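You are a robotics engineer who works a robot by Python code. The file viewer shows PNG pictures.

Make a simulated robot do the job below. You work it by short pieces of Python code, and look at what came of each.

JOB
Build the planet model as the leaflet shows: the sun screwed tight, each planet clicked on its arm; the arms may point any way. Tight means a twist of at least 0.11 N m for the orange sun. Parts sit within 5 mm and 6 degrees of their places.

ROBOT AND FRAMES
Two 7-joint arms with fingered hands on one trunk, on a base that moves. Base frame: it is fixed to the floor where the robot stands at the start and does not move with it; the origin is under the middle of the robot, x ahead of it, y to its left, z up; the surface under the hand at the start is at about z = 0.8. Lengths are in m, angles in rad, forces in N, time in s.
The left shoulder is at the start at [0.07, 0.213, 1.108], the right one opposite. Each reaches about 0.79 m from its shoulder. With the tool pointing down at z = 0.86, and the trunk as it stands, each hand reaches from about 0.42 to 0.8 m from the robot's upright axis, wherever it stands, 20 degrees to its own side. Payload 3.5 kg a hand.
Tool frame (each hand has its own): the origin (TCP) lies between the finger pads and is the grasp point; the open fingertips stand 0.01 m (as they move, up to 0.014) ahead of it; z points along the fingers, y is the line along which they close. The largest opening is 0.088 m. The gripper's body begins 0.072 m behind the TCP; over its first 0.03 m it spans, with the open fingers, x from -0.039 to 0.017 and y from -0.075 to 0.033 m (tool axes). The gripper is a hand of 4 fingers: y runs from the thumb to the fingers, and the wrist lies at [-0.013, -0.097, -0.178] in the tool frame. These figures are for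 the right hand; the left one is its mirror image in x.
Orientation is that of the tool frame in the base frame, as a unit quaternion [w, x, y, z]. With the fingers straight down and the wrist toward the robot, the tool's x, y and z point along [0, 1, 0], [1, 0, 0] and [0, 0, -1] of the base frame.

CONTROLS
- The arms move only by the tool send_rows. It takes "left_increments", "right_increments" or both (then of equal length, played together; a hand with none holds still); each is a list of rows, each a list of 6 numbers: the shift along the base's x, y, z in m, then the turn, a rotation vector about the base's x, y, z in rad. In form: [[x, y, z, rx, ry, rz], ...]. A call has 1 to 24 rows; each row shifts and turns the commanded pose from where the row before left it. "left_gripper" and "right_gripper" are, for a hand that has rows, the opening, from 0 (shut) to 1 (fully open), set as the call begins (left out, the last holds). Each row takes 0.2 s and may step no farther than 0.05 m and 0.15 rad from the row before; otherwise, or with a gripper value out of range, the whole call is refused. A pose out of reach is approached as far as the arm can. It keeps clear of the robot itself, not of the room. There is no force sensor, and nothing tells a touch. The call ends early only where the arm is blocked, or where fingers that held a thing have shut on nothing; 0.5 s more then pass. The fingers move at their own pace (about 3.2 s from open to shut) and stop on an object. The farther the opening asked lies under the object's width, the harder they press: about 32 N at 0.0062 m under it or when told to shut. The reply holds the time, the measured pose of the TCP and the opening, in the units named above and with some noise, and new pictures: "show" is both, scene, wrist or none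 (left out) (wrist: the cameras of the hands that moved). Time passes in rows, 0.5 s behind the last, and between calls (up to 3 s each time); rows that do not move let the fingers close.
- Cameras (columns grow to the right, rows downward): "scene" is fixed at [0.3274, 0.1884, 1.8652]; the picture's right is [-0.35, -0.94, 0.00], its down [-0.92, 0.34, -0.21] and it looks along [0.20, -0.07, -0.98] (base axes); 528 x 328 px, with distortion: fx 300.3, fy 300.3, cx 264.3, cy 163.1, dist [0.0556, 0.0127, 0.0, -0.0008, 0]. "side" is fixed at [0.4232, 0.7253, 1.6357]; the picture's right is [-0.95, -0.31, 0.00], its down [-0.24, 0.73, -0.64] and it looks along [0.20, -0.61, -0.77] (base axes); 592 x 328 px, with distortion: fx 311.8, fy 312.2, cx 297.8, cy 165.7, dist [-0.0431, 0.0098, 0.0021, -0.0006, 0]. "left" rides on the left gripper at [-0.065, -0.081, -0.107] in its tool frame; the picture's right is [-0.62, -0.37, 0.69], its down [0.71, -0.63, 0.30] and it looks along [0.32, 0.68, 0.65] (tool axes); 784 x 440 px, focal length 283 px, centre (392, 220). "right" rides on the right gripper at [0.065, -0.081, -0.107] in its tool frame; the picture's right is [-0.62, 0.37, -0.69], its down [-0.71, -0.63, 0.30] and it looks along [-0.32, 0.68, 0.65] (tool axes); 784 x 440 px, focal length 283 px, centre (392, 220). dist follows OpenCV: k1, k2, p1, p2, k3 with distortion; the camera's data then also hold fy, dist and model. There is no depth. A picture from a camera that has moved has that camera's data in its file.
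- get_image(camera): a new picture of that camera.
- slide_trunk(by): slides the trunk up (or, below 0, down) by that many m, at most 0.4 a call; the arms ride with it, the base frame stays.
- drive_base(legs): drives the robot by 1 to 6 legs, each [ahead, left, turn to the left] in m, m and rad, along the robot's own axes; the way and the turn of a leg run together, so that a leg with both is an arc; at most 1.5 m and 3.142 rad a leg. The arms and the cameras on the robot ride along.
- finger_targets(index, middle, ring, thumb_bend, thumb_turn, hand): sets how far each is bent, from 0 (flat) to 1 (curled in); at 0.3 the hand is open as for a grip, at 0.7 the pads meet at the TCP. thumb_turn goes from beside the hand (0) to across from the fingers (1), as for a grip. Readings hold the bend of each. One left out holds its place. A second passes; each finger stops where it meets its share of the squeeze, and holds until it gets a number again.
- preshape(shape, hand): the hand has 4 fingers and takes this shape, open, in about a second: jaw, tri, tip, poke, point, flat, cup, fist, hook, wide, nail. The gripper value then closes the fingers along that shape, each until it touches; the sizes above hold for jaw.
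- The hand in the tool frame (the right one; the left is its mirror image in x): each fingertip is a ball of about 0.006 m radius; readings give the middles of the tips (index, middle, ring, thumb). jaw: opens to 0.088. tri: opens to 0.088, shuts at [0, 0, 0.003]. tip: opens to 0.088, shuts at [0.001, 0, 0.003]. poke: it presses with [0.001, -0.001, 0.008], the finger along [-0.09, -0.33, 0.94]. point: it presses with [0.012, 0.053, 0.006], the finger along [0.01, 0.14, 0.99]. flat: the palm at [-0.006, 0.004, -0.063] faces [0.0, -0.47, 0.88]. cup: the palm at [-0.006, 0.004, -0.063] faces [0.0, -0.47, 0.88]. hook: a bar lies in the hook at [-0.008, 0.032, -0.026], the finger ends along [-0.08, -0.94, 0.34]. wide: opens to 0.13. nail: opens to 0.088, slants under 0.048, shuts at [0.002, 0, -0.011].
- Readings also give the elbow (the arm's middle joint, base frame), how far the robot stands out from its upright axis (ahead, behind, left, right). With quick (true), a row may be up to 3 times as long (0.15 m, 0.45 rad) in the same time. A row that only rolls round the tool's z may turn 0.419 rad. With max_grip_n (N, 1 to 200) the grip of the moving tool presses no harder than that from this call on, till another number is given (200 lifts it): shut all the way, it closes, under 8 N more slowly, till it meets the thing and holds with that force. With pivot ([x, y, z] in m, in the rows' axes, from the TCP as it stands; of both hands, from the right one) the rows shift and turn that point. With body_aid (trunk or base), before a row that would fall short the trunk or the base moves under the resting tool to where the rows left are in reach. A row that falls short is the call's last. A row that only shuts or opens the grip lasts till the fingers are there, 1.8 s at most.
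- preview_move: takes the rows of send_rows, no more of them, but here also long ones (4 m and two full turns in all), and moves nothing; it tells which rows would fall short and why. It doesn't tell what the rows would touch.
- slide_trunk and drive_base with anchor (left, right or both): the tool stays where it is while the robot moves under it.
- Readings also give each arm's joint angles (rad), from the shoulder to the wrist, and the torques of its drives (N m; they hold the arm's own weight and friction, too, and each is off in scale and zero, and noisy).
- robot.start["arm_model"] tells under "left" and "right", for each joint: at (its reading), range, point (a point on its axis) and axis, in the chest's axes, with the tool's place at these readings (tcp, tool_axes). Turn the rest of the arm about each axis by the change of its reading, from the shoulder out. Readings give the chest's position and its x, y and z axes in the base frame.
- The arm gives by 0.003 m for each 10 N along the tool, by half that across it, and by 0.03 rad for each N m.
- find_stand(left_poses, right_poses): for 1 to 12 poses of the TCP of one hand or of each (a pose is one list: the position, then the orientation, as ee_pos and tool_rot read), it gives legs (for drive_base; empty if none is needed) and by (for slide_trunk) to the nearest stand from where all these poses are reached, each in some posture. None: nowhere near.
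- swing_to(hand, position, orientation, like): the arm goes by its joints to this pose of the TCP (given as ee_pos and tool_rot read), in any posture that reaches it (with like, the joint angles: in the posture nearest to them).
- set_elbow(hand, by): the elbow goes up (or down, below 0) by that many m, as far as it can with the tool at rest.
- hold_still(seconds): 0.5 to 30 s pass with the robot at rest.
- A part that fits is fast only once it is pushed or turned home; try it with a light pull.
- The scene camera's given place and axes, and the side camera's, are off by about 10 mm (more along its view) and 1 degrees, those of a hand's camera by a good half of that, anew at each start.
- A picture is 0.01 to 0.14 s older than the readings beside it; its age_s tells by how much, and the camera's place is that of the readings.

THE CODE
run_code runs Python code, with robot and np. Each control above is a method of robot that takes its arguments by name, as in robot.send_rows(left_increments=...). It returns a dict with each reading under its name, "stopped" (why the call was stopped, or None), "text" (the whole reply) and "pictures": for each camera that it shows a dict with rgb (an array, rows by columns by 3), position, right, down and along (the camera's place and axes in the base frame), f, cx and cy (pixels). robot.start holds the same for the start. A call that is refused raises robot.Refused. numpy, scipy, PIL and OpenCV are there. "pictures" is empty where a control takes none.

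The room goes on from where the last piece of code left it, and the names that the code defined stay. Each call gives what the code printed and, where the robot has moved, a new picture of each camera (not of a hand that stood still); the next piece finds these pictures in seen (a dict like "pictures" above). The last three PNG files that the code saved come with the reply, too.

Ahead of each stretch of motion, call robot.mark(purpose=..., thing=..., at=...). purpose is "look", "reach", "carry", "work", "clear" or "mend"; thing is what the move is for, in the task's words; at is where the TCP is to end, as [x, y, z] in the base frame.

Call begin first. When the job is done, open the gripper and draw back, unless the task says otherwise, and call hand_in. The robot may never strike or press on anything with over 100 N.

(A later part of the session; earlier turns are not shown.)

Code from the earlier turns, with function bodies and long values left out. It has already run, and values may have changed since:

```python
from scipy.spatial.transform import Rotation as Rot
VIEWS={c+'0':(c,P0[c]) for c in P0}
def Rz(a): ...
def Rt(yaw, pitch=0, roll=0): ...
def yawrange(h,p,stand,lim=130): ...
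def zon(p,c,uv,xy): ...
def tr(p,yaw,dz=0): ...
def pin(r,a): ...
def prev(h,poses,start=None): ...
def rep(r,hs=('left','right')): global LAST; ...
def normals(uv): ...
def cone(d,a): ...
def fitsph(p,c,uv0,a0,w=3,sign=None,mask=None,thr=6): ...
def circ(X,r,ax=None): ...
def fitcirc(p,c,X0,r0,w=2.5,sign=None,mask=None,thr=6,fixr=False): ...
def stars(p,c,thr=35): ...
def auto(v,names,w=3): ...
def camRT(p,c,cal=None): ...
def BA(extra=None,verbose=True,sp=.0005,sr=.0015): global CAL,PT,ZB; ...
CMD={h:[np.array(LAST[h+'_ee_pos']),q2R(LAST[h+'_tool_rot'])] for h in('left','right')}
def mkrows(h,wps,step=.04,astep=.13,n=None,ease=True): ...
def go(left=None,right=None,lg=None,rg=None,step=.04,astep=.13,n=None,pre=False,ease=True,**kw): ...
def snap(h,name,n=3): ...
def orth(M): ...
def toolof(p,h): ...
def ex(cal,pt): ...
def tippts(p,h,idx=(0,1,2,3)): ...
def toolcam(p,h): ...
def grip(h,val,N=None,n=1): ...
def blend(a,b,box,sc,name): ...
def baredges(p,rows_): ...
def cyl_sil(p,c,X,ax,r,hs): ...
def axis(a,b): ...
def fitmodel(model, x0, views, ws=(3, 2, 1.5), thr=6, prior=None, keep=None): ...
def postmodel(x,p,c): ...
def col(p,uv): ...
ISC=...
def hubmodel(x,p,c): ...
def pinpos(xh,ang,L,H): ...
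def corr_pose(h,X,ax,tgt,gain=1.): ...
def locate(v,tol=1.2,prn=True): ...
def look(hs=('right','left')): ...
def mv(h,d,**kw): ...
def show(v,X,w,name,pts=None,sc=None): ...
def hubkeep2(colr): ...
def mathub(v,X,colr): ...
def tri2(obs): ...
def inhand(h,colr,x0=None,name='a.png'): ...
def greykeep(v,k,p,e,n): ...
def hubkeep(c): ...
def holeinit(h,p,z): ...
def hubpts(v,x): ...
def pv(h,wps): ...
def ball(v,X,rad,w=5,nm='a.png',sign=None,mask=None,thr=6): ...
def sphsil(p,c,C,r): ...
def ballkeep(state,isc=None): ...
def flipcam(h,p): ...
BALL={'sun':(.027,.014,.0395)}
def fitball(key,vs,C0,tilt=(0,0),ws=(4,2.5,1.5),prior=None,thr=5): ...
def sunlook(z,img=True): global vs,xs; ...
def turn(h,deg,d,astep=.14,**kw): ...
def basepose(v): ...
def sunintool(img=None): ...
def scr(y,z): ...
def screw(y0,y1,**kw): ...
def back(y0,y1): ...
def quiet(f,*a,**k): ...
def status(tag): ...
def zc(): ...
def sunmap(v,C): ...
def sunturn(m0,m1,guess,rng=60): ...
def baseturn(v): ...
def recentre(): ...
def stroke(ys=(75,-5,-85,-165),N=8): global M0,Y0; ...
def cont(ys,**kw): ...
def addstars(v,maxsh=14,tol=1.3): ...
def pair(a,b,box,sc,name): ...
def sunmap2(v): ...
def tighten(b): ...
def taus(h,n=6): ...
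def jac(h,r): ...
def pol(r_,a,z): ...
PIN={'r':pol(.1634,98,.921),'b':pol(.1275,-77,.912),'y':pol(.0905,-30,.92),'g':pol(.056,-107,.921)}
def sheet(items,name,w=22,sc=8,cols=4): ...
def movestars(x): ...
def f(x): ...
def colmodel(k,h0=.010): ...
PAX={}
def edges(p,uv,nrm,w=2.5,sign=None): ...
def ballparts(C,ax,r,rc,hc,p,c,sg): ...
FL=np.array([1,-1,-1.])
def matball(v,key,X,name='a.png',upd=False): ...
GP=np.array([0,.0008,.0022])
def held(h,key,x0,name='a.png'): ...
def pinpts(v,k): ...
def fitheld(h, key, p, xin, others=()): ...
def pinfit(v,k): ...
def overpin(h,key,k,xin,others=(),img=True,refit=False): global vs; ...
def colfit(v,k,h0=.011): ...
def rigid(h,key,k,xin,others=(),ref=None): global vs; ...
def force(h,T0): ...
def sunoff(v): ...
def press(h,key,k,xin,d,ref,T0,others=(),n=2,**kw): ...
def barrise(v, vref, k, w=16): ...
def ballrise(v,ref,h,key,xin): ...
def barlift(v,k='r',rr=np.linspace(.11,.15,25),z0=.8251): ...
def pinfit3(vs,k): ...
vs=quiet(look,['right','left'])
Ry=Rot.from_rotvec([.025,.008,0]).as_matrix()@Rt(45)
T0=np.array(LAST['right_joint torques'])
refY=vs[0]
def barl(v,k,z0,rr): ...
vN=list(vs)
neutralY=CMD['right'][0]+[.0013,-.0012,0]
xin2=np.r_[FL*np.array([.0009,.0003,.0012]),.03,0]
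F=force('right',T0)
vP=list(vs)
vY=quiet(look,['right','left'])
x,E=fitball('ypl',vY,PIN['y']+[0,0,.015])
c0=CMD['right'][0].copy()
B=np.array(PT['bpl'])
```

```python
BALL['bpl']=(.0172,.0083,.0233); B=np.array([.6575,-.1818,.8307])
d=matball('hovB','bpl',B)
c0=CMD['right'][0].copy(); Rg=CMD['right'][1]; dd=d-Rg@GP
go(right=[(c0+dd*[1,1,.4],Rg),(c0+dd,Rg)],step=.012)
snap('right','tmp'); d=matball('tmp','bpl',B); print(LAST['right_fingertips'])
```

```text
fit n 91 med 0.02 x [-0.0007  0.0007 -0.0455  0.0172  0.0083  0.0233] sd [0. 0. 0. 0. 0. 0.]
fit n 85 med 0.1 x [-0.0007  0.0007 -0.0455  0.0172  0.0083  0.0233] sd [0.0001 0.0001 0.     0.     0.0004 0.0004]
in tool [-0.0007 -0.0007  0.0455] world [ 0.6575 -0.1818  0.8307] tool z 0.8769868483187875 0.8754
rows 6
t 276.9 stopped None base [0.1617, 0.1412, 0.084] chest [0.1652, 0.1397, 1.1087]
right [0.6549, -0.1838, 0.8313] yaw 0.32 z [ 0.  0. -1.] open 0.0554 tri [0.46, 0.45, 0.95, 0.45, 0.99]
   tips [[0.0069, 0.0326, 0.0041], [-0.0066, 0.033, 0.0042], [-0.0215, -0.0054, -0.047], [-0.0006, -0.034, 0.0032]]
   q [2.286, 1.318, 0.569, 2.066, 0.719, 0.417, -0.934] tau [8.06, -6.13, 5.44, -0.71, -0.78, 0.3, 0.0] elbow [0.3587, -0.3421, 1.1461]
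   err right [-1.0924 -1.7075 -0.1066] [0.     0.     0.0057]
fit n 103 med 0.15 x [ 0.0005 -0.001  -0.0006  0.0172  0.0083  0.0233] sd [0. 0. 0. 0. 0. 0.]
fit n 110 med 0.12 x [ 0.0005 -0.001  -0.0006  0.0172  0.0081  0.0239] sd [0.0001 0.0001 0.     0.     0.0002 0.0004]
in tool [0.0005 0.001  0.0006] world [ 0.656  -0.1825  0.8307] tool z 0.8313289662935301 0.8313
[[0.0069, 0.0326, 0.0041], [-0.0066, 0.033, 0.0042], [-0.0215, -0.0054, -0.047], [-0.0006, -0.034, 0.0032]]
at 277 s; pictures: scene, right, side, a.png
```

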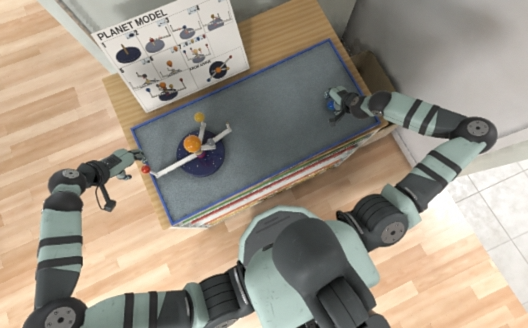

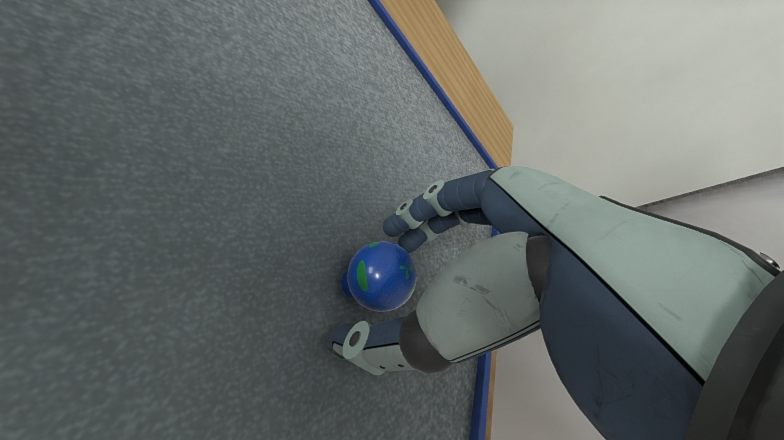

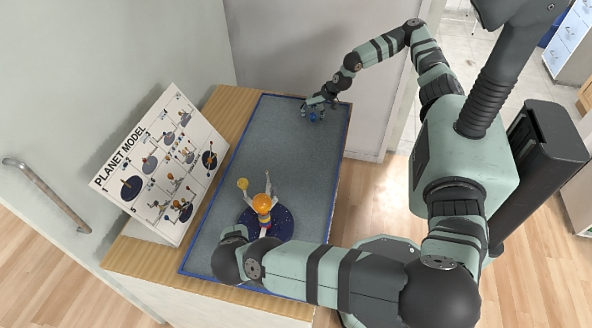

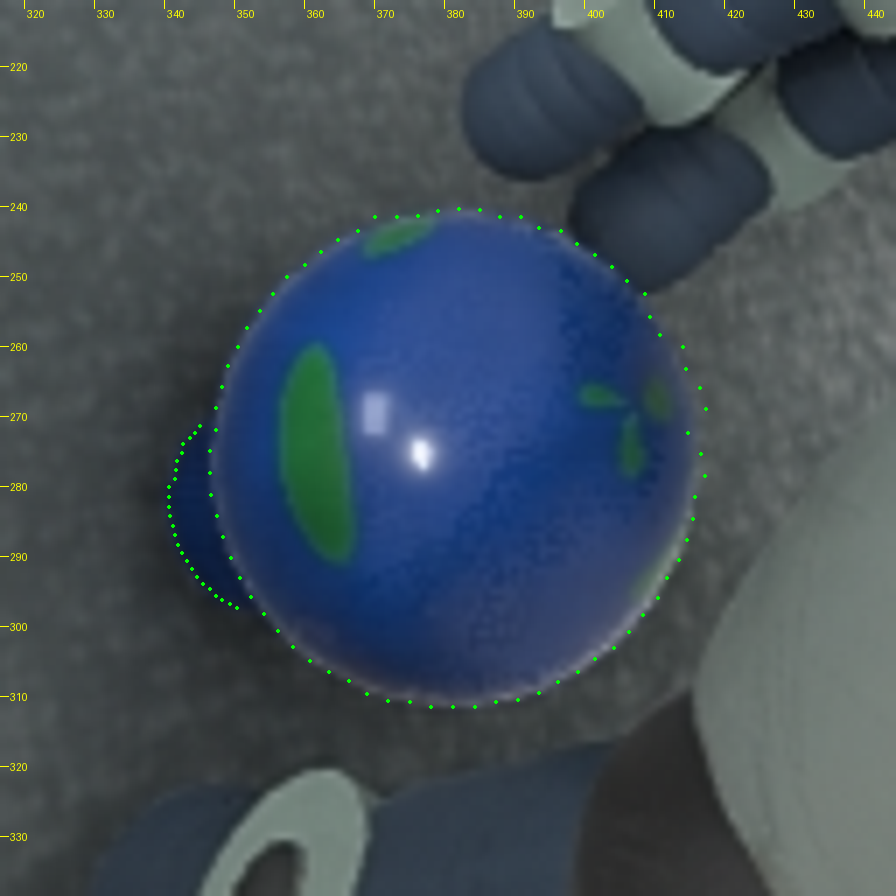

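```python
grip('right',0,7); xg=held('right','bpl',FL*np.array([.0005,.001,.0006])); VIEWS['gripB']=VIEWS['tmp']
vL=quiet(look,['left']); print(pinfit(vL[0],'b')[0],PIN['b']); show(vL[0],PIN['b'],37,'b.png',pinpts(vL[0],'b'))
```

```text
t 279.0 stopped None base [0.1617, 0.1412, 0.084] chest [0.1652, 0.1397, 1.1087]
right [0.6549, -0.1837, 0.8316] yaw 0.32 z [ 0.  0. -1.] open 0.0219 tri [0.6, 0.61, 0.98, 0.57, 1.0]
   tips [[0.0076, 0.0162, 0.0034], [-0.0068, 0.0159, 0.004], [-0.0207, -0.006, -0.051], [-0.0004, -0.0224, 0.0028]]
   q [2.286, 1.319, 0.569, 2.066, 0.721, 0.415, -0.934] tau [7.89, -5.99, 5.45, -0.68, -0.69, 0.27, 0.02] elbow [0.3582, -0.3436, 1.1493]
fit n 85 med 0.11 x [ 0.0008  0.     -0.0011  0.0059 -0.0072] sd [0.0001 0.0002 0.0002 0.0059 0.0058]
  bottom [ 0.0006  0.0002 -0.0244]
held in tool [ 0.0008 -0.      0.0011] tilt [0.0059 0.0072]
fit n 51 med 0.11 x [0.6959 0.1971] sd [0.0002 0.0002]
pin shift [ 1.0423 -0.4438]
[0.6959 0.1971 0.917 ] [0.6949 0.1975 0.917 ]
at 279 s; pictures: scene, right, side, a.png, b.png
```

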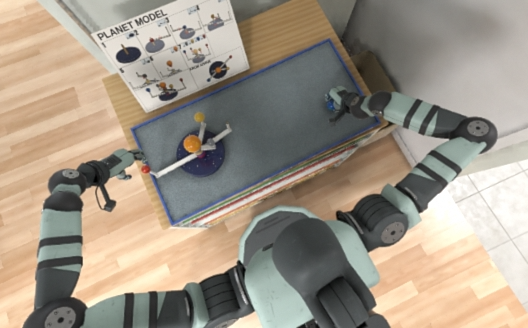

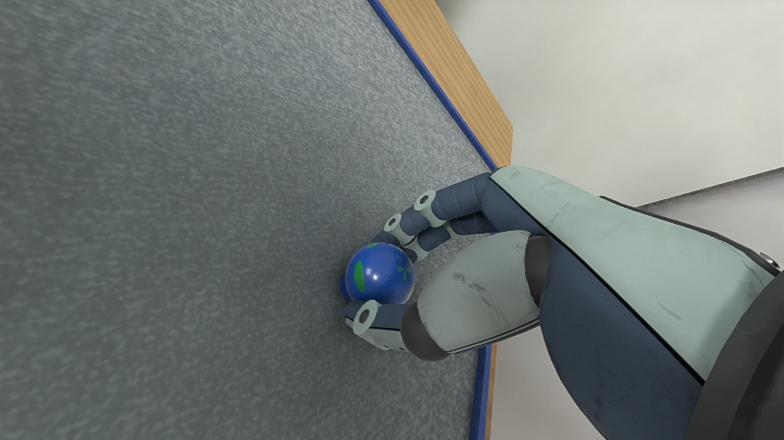

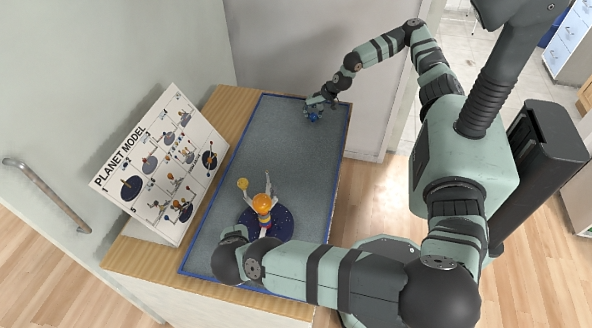

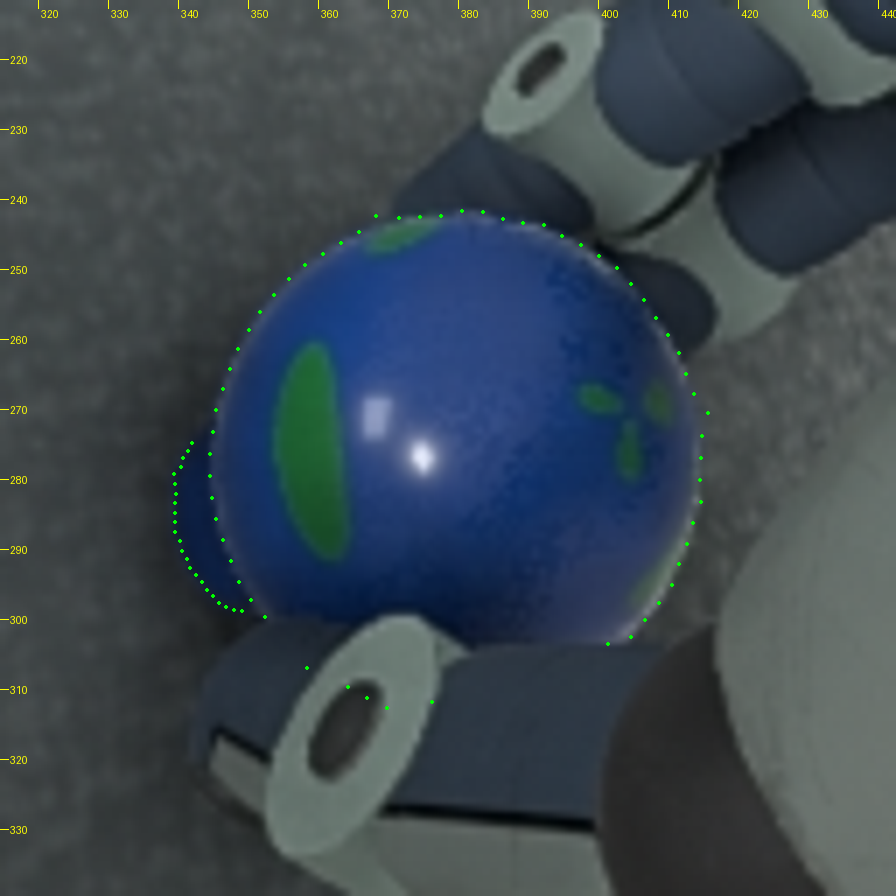

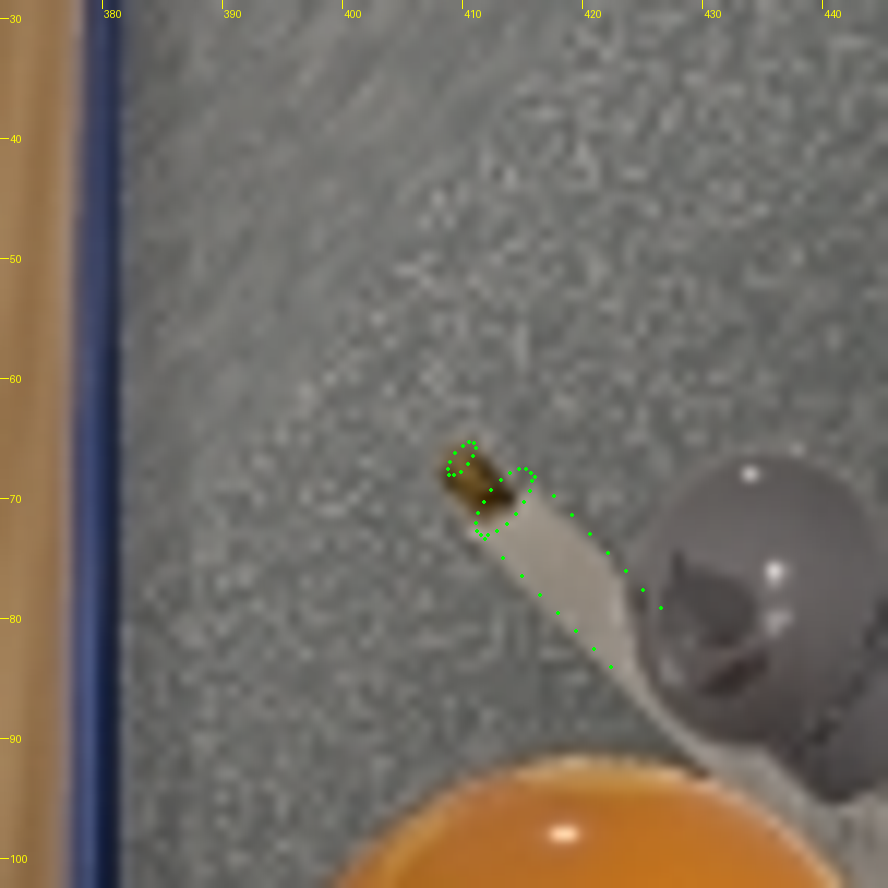

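```python
xin=np.r_[FL*np.array([.0008,0,.0011]),0.005,0]; PIN['b']=np.array([.6955,.1973,.9175])
c0=CMD['right'][0].copy(); Rb=Rot.from_rotvec([.024,.008,0]).as_matrix()@Rt(25); tgt=PIN['b']+.0395*PAX['b']
robot.mark(purpose='carry',thing='blue planet',at=list(map(float,PIN['b']+[0,0,.027])))
r=go(right=[(c0+[0,0,.02],Rg),(np.array([.662,-.155,.91]),Rt(2)),(np.array([.68,.01,.972]),Rt(13)),(np.array([.693,.162,.98]),Rt(23)),(tgt+[0,-.003,.008],Rb),(tgt,Rb)],step=.03)
if r:
    x,Bm,ax=overpin('right','bpl','b',xin,['left'],refit=False)
    xp,E=pinfit3(vs,'b')
```

```text
rows 18
t 283.9 stopped None base [0.1617, 0.1412, 0.084] chest [0.1664, 0.1405, 1.1074]
right [0.6954, 0.1947, 0.9575] yaw 24.90 z [-0.0044  0.0265 -0.9996] open 0.0235 tri [0.61, 0.62, 1.0, 0.57, 1.0]
   tips [[0.0072, 0.0165, 0.003], [-0.0072, 0.0147, 0.0037], [-0.0206, -0.0039, -0.0553], [0.0012, -0.0215, 0.0028]]
   q [2.187, 0.209, 1.056, 1.733, 0.831, 0.066, -0.353] tau [13.86, 2.12, 4.49, -3.77, -0.37, 0.27, 0.03] elbow [0.5014, -0.0816, 1.2641]
   err right [-0.5073 -1.6459  0.5136] [ 0.0025 -0.0035 -0.0017]
stars [27, 31] [-0.0008 -0.      0.001   0.0027 -0.0002 -0.0011]
fit n 207 med 0.39 x [ 0.6953  0.1974  0.9574 -0.0179 -0.0333  0.0002 -0.0002] sd [0.0001 0.0001 0.0001 0.0074 0.0071 0.0001 0.0001]
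in tool [ 0.9146 -0.5071  0.7165] tilt [ 0.0058 -0.0226]
>>> bottom - pin top (mm) [ 0.2344  0.8851 16.6321] tilt [-0.0282 -0.0091] tau [13.86, 2.12, 4.49, -3.77, -0.37, 0.27, 0.03]
fit n 122 med 0.3 x [ 0.6972  0.1969  0.9152  0.1109 -0.0504] sd [0.0002 0.0001 0.0002 0.0123 0.0049]
pin shift [ 1.6649 -0.3933 -2.3154] tilt [ 0.1109 -0.0504]
at 284 s; pictures: scene, right, side, a.png, b.png
```

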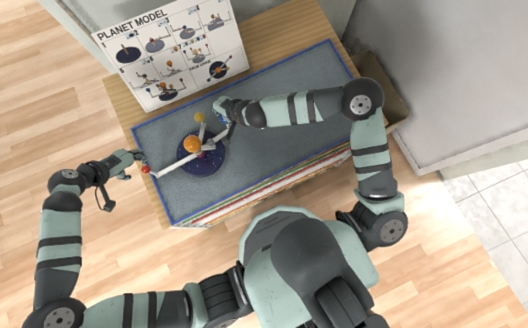

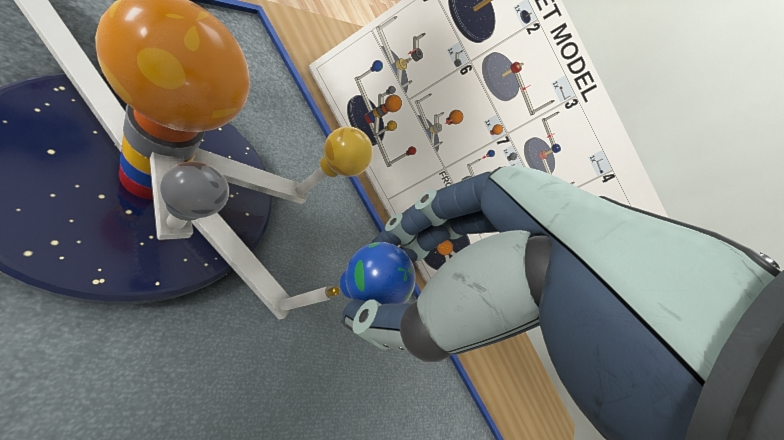

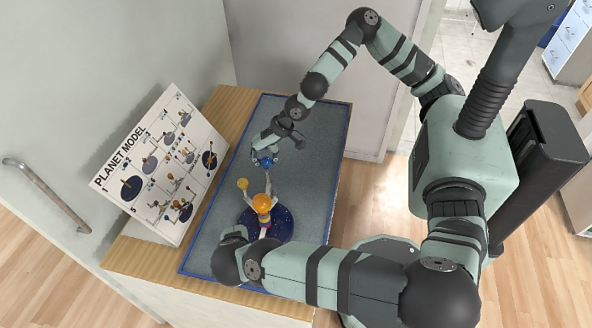

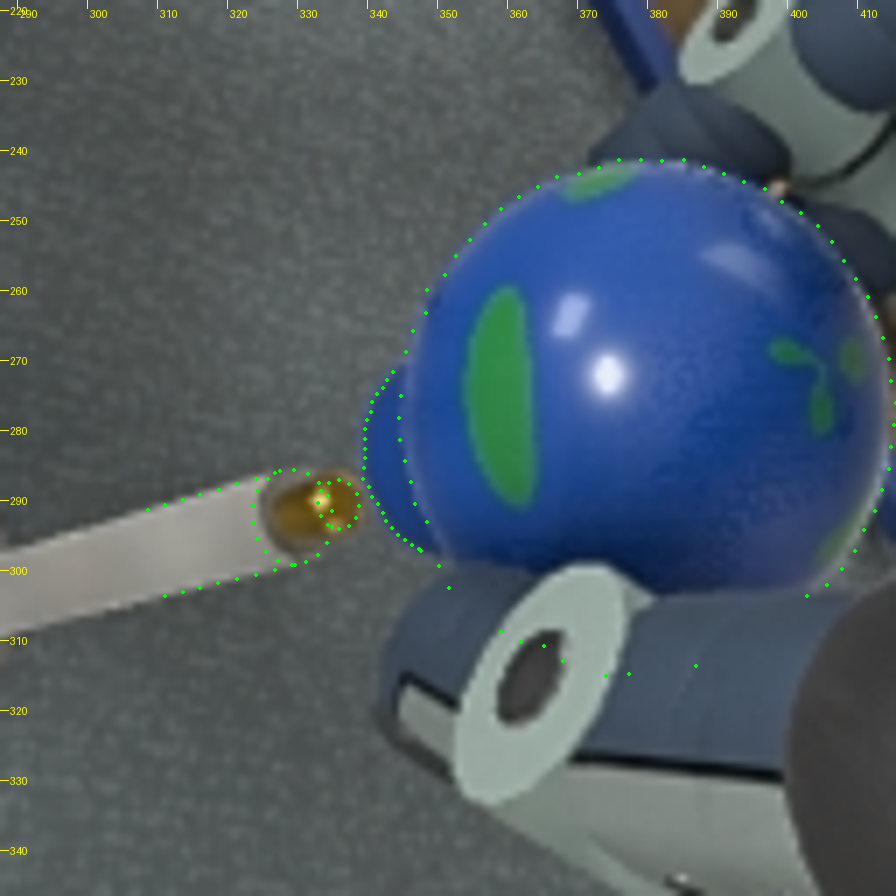

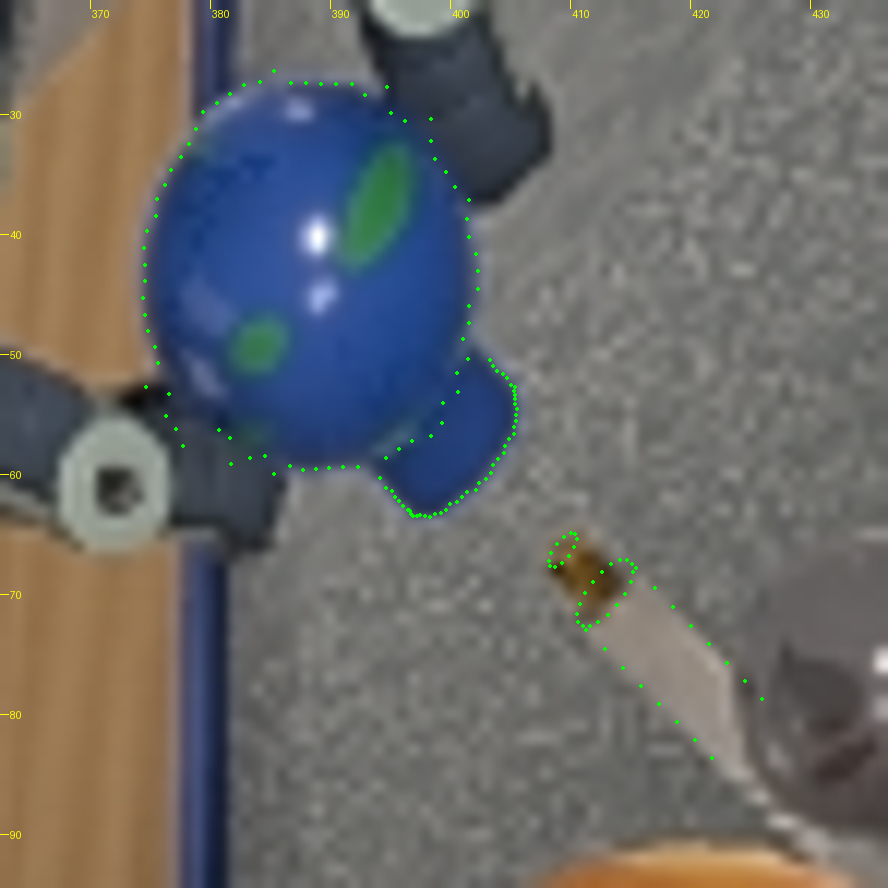

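```python
print(pinfit(vs[0],'b')[0])
xin=np.r_[FL*np.array([.0009,-.0004,.0008]),.005,.012]
mv('right',[-.0002,-.0008,-.0144],n=3)
x,Bm,ax=overpin('right','bpl','b',xin,['left'])
print([colfit(v,'b',.015)*1000 for v in vs[:1]])
```

```text
fit n 61 med 0.14 x [0.6954 0.1973] sd [0.0001 0.0001]
pin shift [-0.0964  0.0207]
[0.6954 0.1973 0.9175]
rows 3
t 284.9 stopped None base [0.1617, 0.1412, 0.084] chest [0.1664, 0.1406, 1.1074]
right [0.6942, 0.1934, 0.944] yaw 24.90 z [-0.0044  0.0265 -0.9996] open 0.0235 tri [0.61, 0.62, 1.0, 0.57, 1.0]
   tips [[0.0072, 0.0165, 0.003], [-0.0072, 0.0147, 0.0037], [-0.0206, -0.0039, -0.0553], [0.0012, -0.0215, 0.0028]]
   q [2.161, 0.209, 1.038, 1.742, 0.812, 0.099, -0.353] tau [13.55, 1.78, 4.33, -3.84, -0.46, 0.32, -0.01] elbow [0.5047, -0.0798, 1.2571]
   err right [-1.5073 -2.1459  1.4136] [ 0.0025 -0.0035 -0.0017]
stars [26, 33] [-0.0003 -0.0008  0.0001  0.0021 -0.0003 -0.0003]
fit n 205 med 0.22 x [ 0.6954  0.1964  0.9429 -0.0079 -0.0423  0.0001 -0.0001] sd [0.0001 0.0001 0.0001 0.0063 0.0059 0.     0.0001]
in tool [ 0.9104 -0.2776  0.5854] tilt [-0.0074 -0.0168]
>>> bottom - pin top (mm) [0.0808 0.0569 2.0926] tilt [-0.0182 -0.0181] tau [13.55, 1.78, 4.33, -3.84, -0.46, 0.32, -0.01]
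[array([-0.153 ,  0.0643])]
at 285 s; pictures: scene, right, side, a.png, b.png
```

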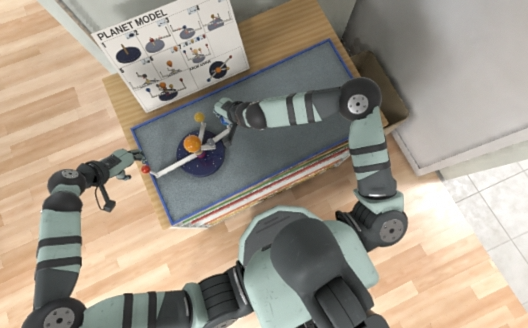

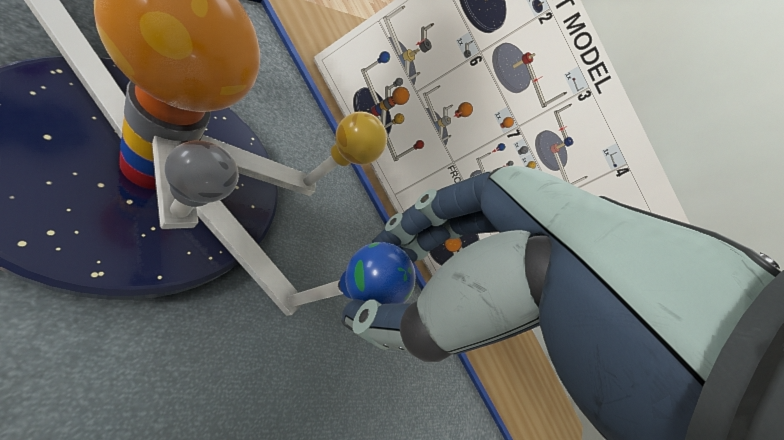

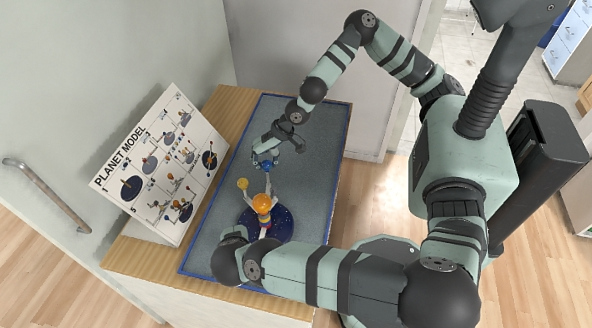

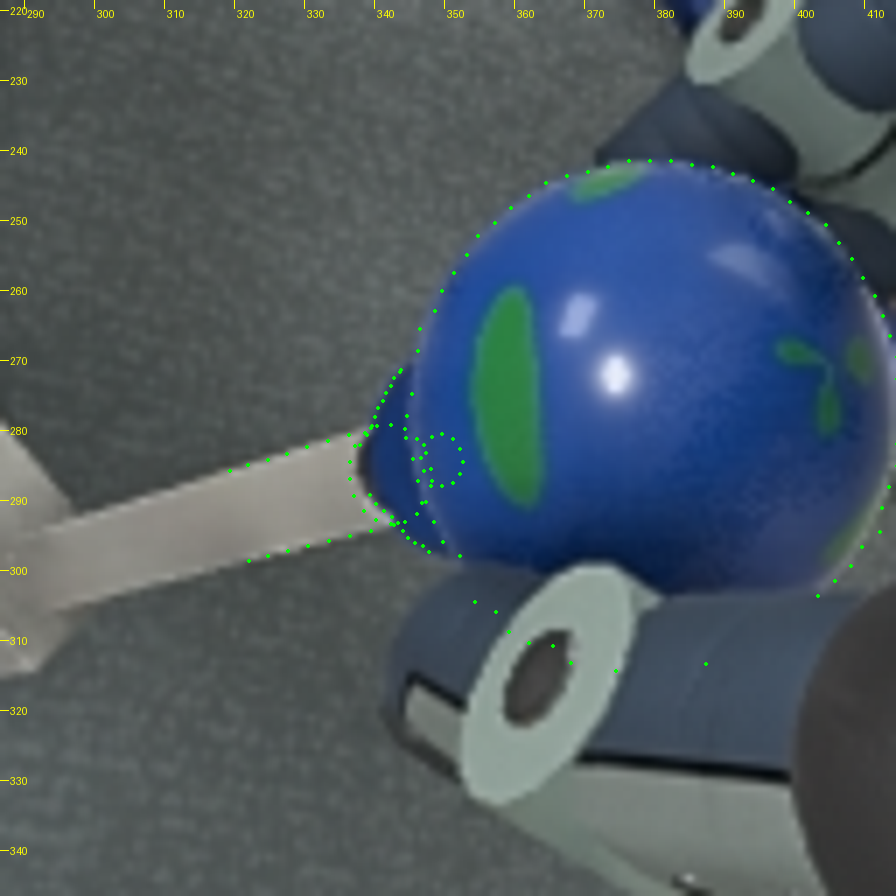

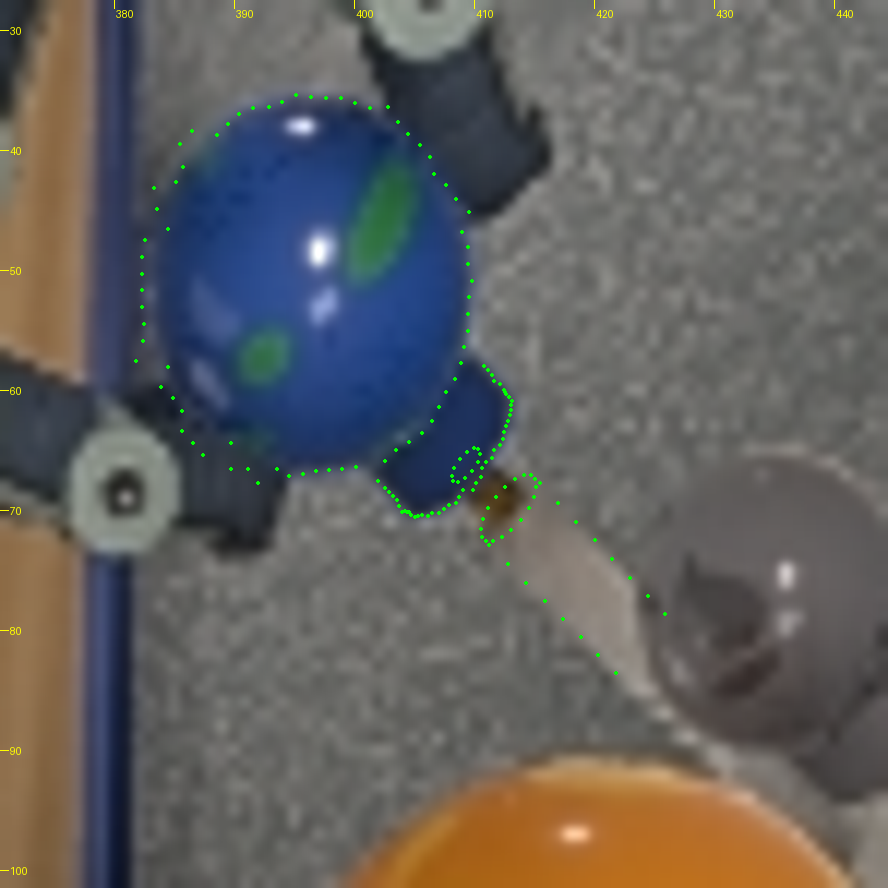

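```python
xin=np.r_[FL*np.array([.0009,-.0003,.0006]),0,.017]
T0=np.array(LAST['right_joint torques']); refB=list(vs)
robot.mark(purpose='work',thing='blue planet',at=list(map(float,PIN['b']+[0,0,.017])))
quiet(mv,'right',[0,.0001,-.007],n=4,ease=False)
x,Bm,ax=overpin('right','bpl','b',xin,['left']); print('F',force('right',T0),[sunoff(v) for v in vs[1:]],ballrise(vs[0],refB[0],'right','bpl',xin))
pair(refB[1],vs[1],(375,30,445,100),10,'b.png'); pair(refB[0],vs[0],(275,240,375,340),7,'c.png')
```

```text
stars [27, 32] [ 0.0001  0.0001  0.0004  0.0037 -0.0003 -0.0005]
fit n 203 med 0.24 x [ 0.6957  0.1966  0.9351 -0.0208 -0.0257  0.0001 -0.0001] sd [0.0001 0.0001 0.0001 0.0058 0.0063 0.     0.0001]
in tool [ 0.912  -0.3427  0.5604] tilt [ 0.0134 -0.0216]
>>> bottom - pin top (mm) [ 0.7165 -0.0963 -5.6481] tilt [-0.0311 -0.0015] tau [13.66, 0.89, 4.79, -2.95, -0.48, 0.41, 0.09]
F [-0.6  0.4  0.2] [array([ 0.1, -0. ,  0.1])] (np.float64(0.07), array([ 0.1, -0.1]))
at 286 s; pictures: scene, right, side, a.png, b.png, c.png
```

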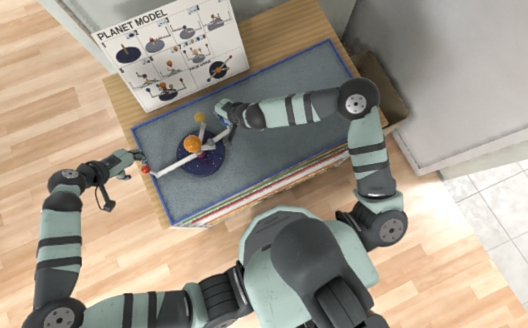

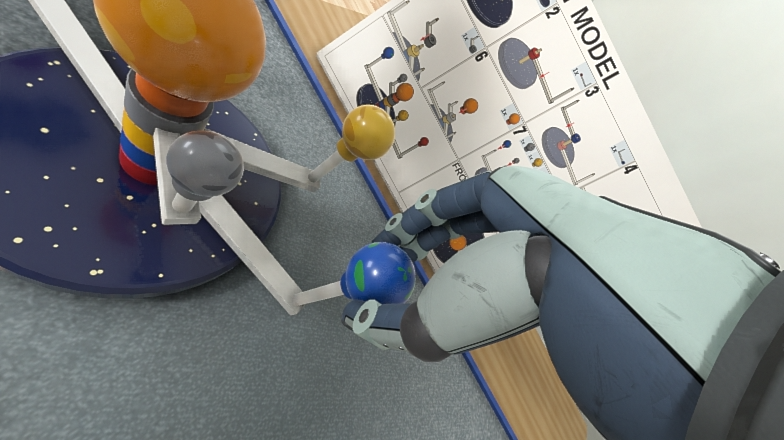

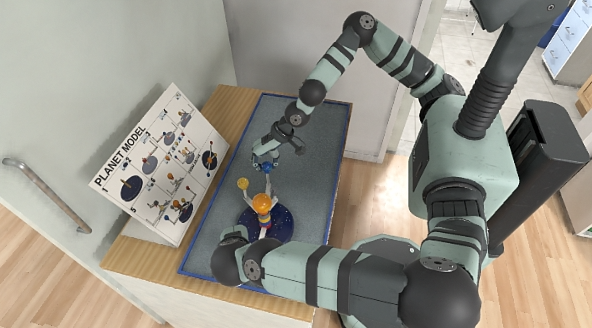

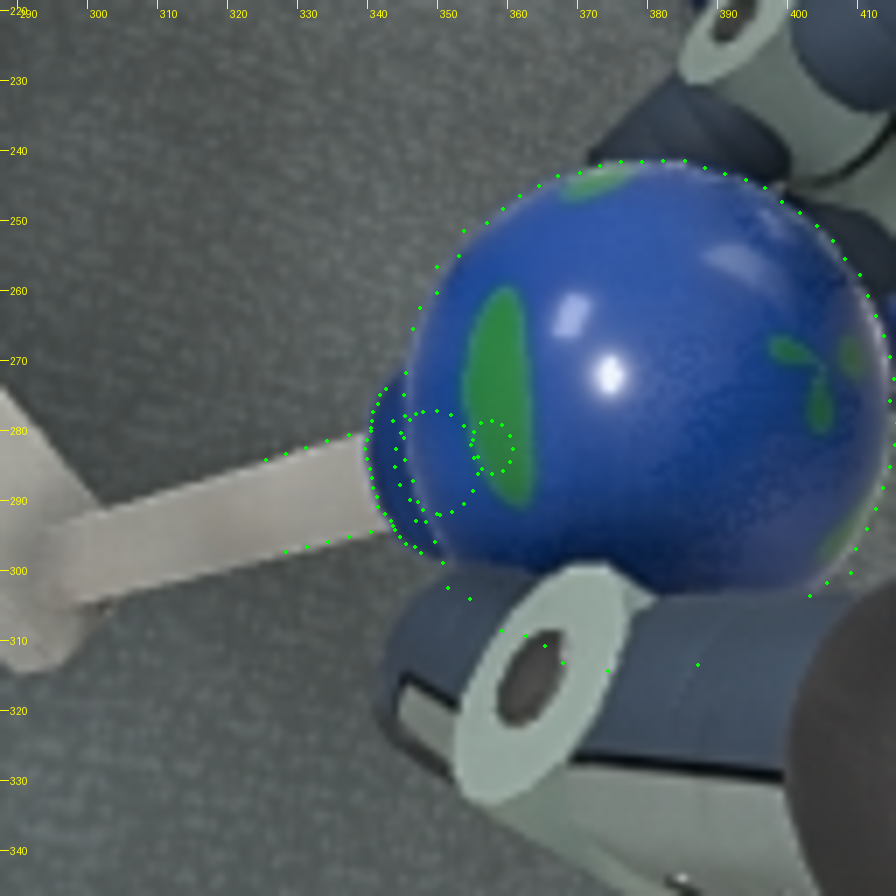

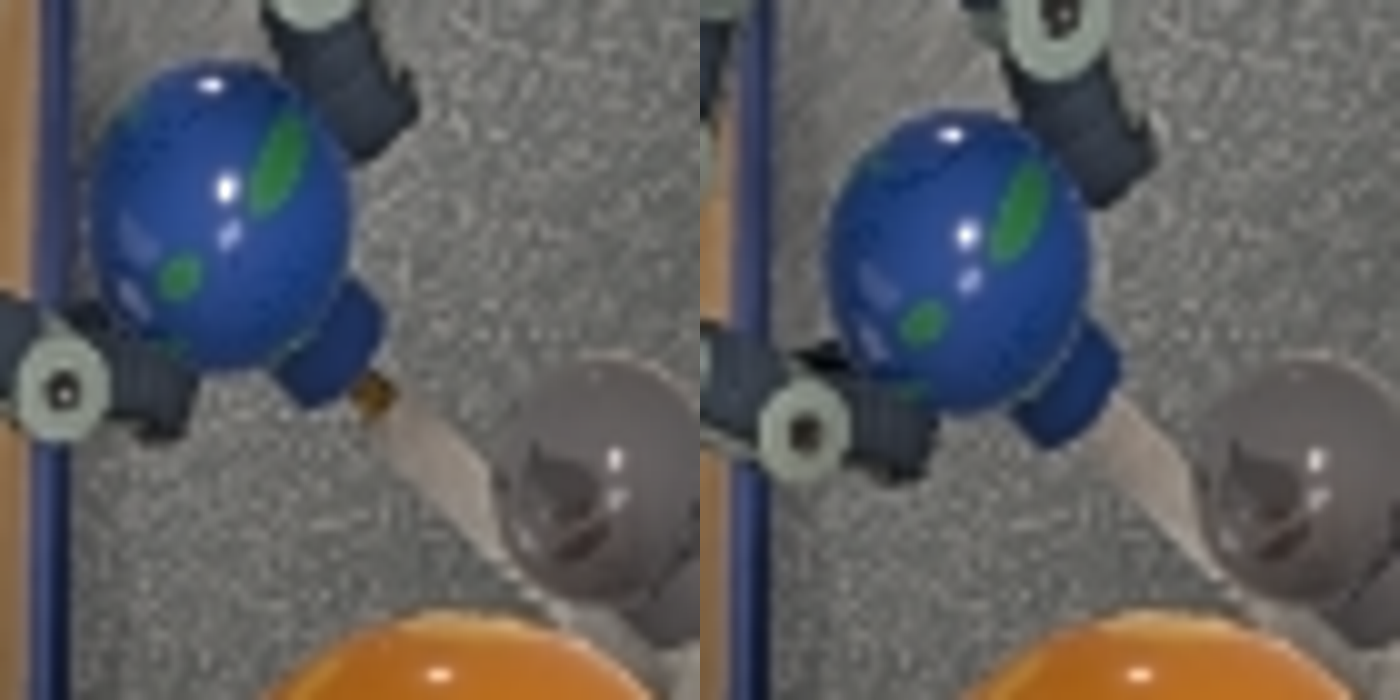

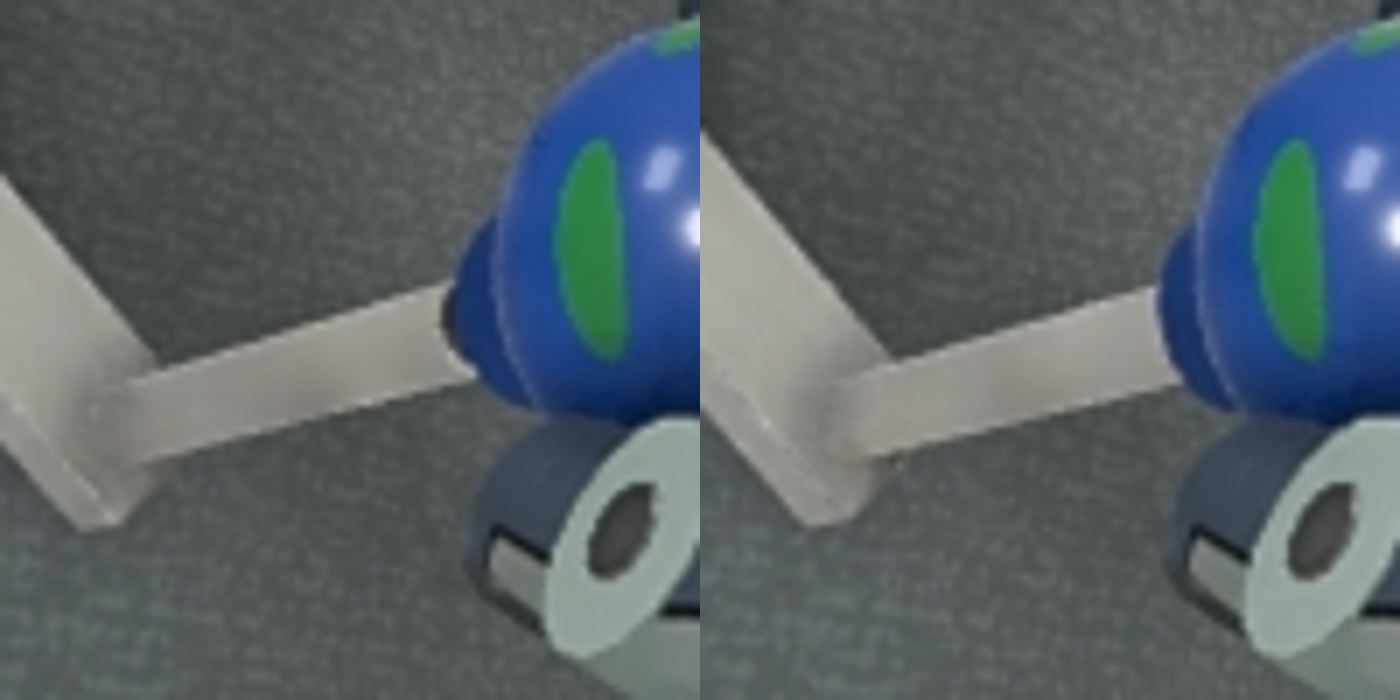

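```python
vN=list(vs); neutralB=CMD['right'][0]+[0,0,-.0015]
quiet(go,right=[(neutralB,Rb),(neutralB+[.0004,-.0008,-.005],Rb)],n=5,ease=False,max_grip_n=11)
x,Bm,ax=overpin('right','bpl','b',np.r_[FL*np.array([.0009,0,-.0003]),0,.017],['left']); print('F',force('right',T0),[sunoff(v) for v in vs[1:]],ballrise(vs[0],refB[0],'right','bpl',xin))
pair(vN[1],vs[1],(375,30,445,100),10,'b.png'); pair(vN[0],vs[0],(275,240,375,340),7,'c.png')
```

```text
stars [26, 30] [-0.0009  0.     -0.0002  0.0021 -0.0006 -0.0006]
fit n 205 med 0.26 x [ 0.6973  0.1957  0.9325  0.0223 -0.0413  0.0001 -0.0004] sd [0.0001 0.0001 0.0001 0.0059 0.0056 0.     0.0001]
in tool [ 0.5584  0.5062 -0.3597] tilt [-0.0192  0.0158]
>>> bottom - pin top (mm) [ 1.2848 -0.637  -8.2995] tilt [ 0.0119 -0.0172] tau [10.92, 0.22, 3.45, -2.29, -0.54, -0.19, 0.07]
F [-0.3  1.9 -6. ] [array([0.3, 0.1, 0.1])] (np.float64(2.02), array([ 2.6, -1.2]))
at 287 s; pictures: scene, right, side, a.png, b.png, c.png
```

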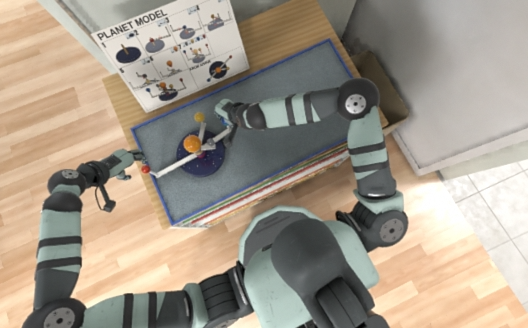

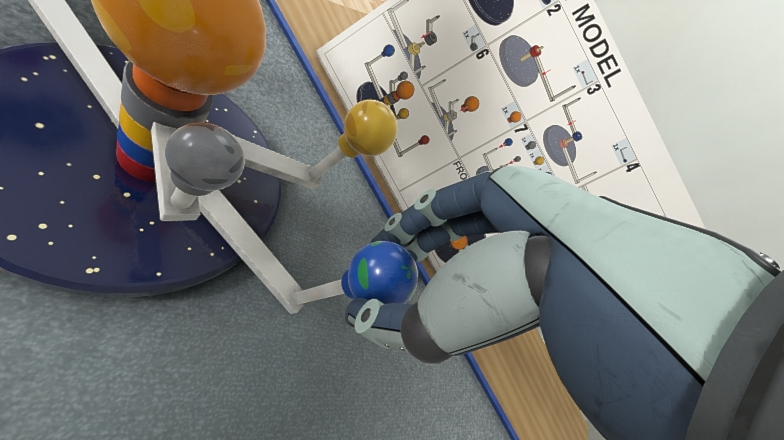

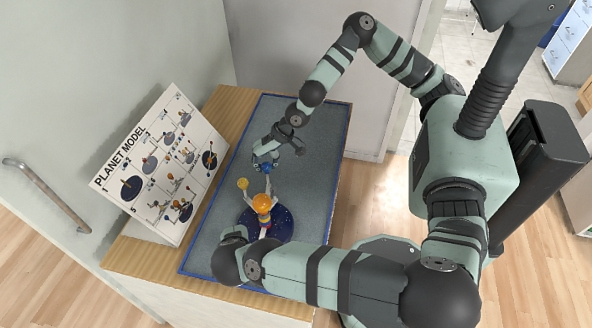

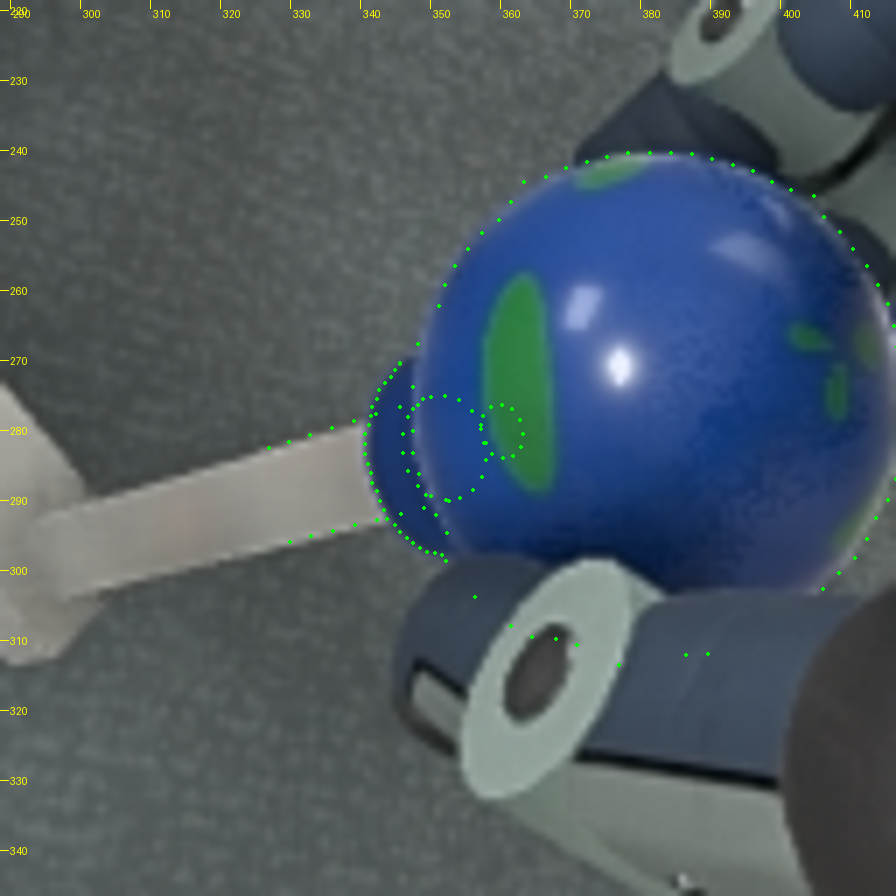

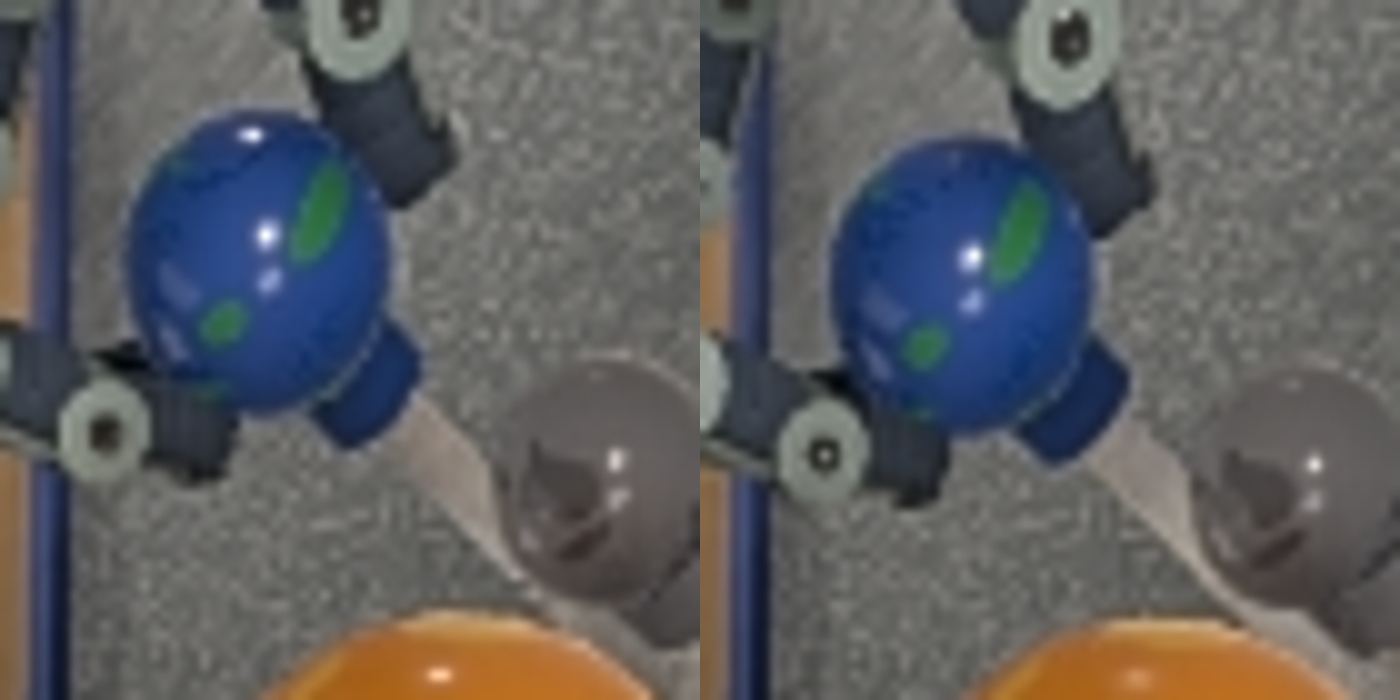

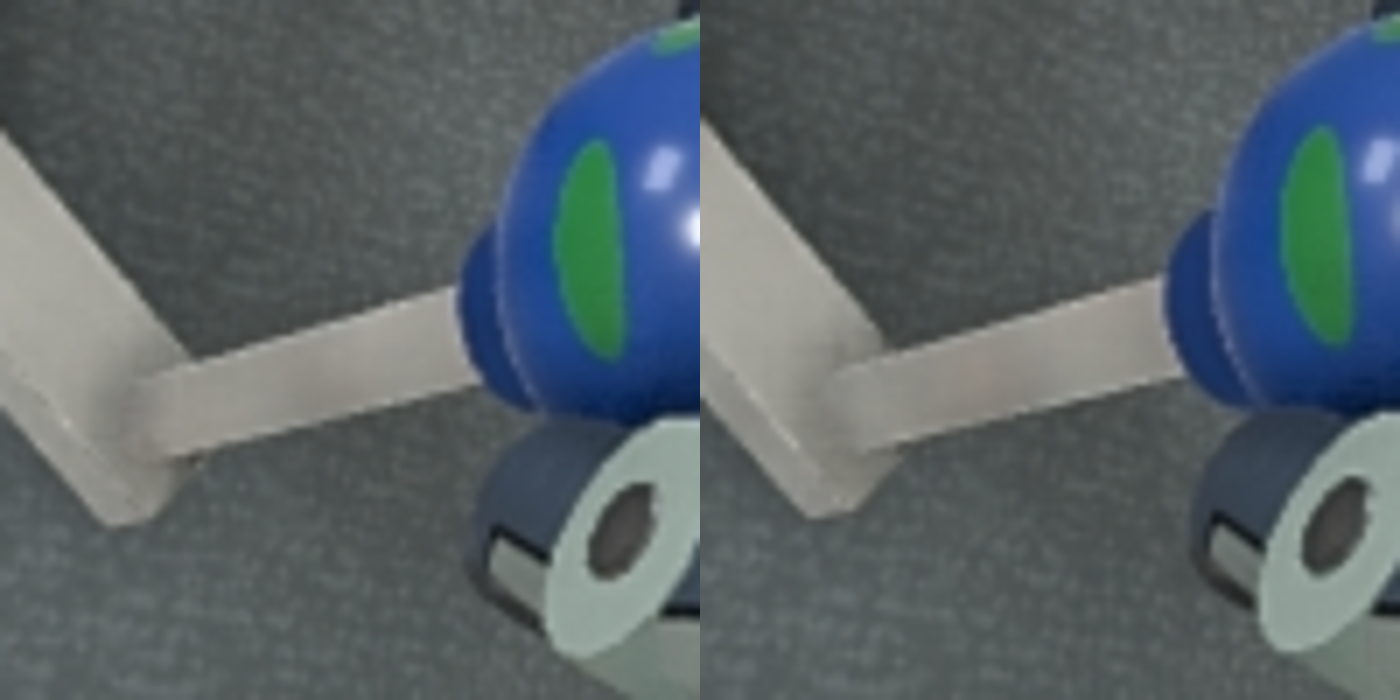

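```python
vP=list(vs)
quiet(go,right=[(neutralB+[-.0003,0,0],Rb),(neutralB+[-.001,.0018,.0045],Rb)],n=4,ease=False)
x,Bm,ax=overpin('right','bpl','b',np.r_[FL*np.array([.0007,0.0005,.0005]),0,.0],['left']); print('F',force('right',T0),[sunoff(v) for v in vs[1:]],ballrise(vs[0],refB[0],'right','bpl',xin))
pair(vP[1],vs[1],(375,30,445,100),10,'b.png'); pair(vP[0],vs[0],(275,240,375,340),7,'c.png')
print([round(barl(v,'b',.843,np.linspace(.08,.12,25)),2) for v in (refB[0],vN[0],vP[0],vs[0])])
```

```text
stars [27, 33] [-0.0009 -0.0006  0.0013  0.0019 -0.0005 -0.0006]
fit n 203 med 0.25 x [ 0.6958  0.1994  0.9385  0.0207  0.0116  0.     -0.0003] sd [0.0001 0.0001 0.0001 0.0052 0.0057 0.     0.0001]
in tool [1.0337 0.79   0.6384] tilt [0.0297 0.0328]
>>> bottom - pin top (mm) [-0.1831  1.8321 -2.2404] tilt [0.0103 0.0358] tau [14.59, 1.27, 4.82, -3.7, -0.29, 0.35, 0.02]
F [-1.3 -1.1  2.3] [array([ 0.2, -0. ,  0.2])] (np.float64(0.67), array([ 0.6, -1.5]))
[np.float64(-2.86), np.float64(-3.5), np.float64(-3.34), np.float64(-0.03)]
at 289 s; pictures: scene, right, side, a.png, b.png, c.png
```

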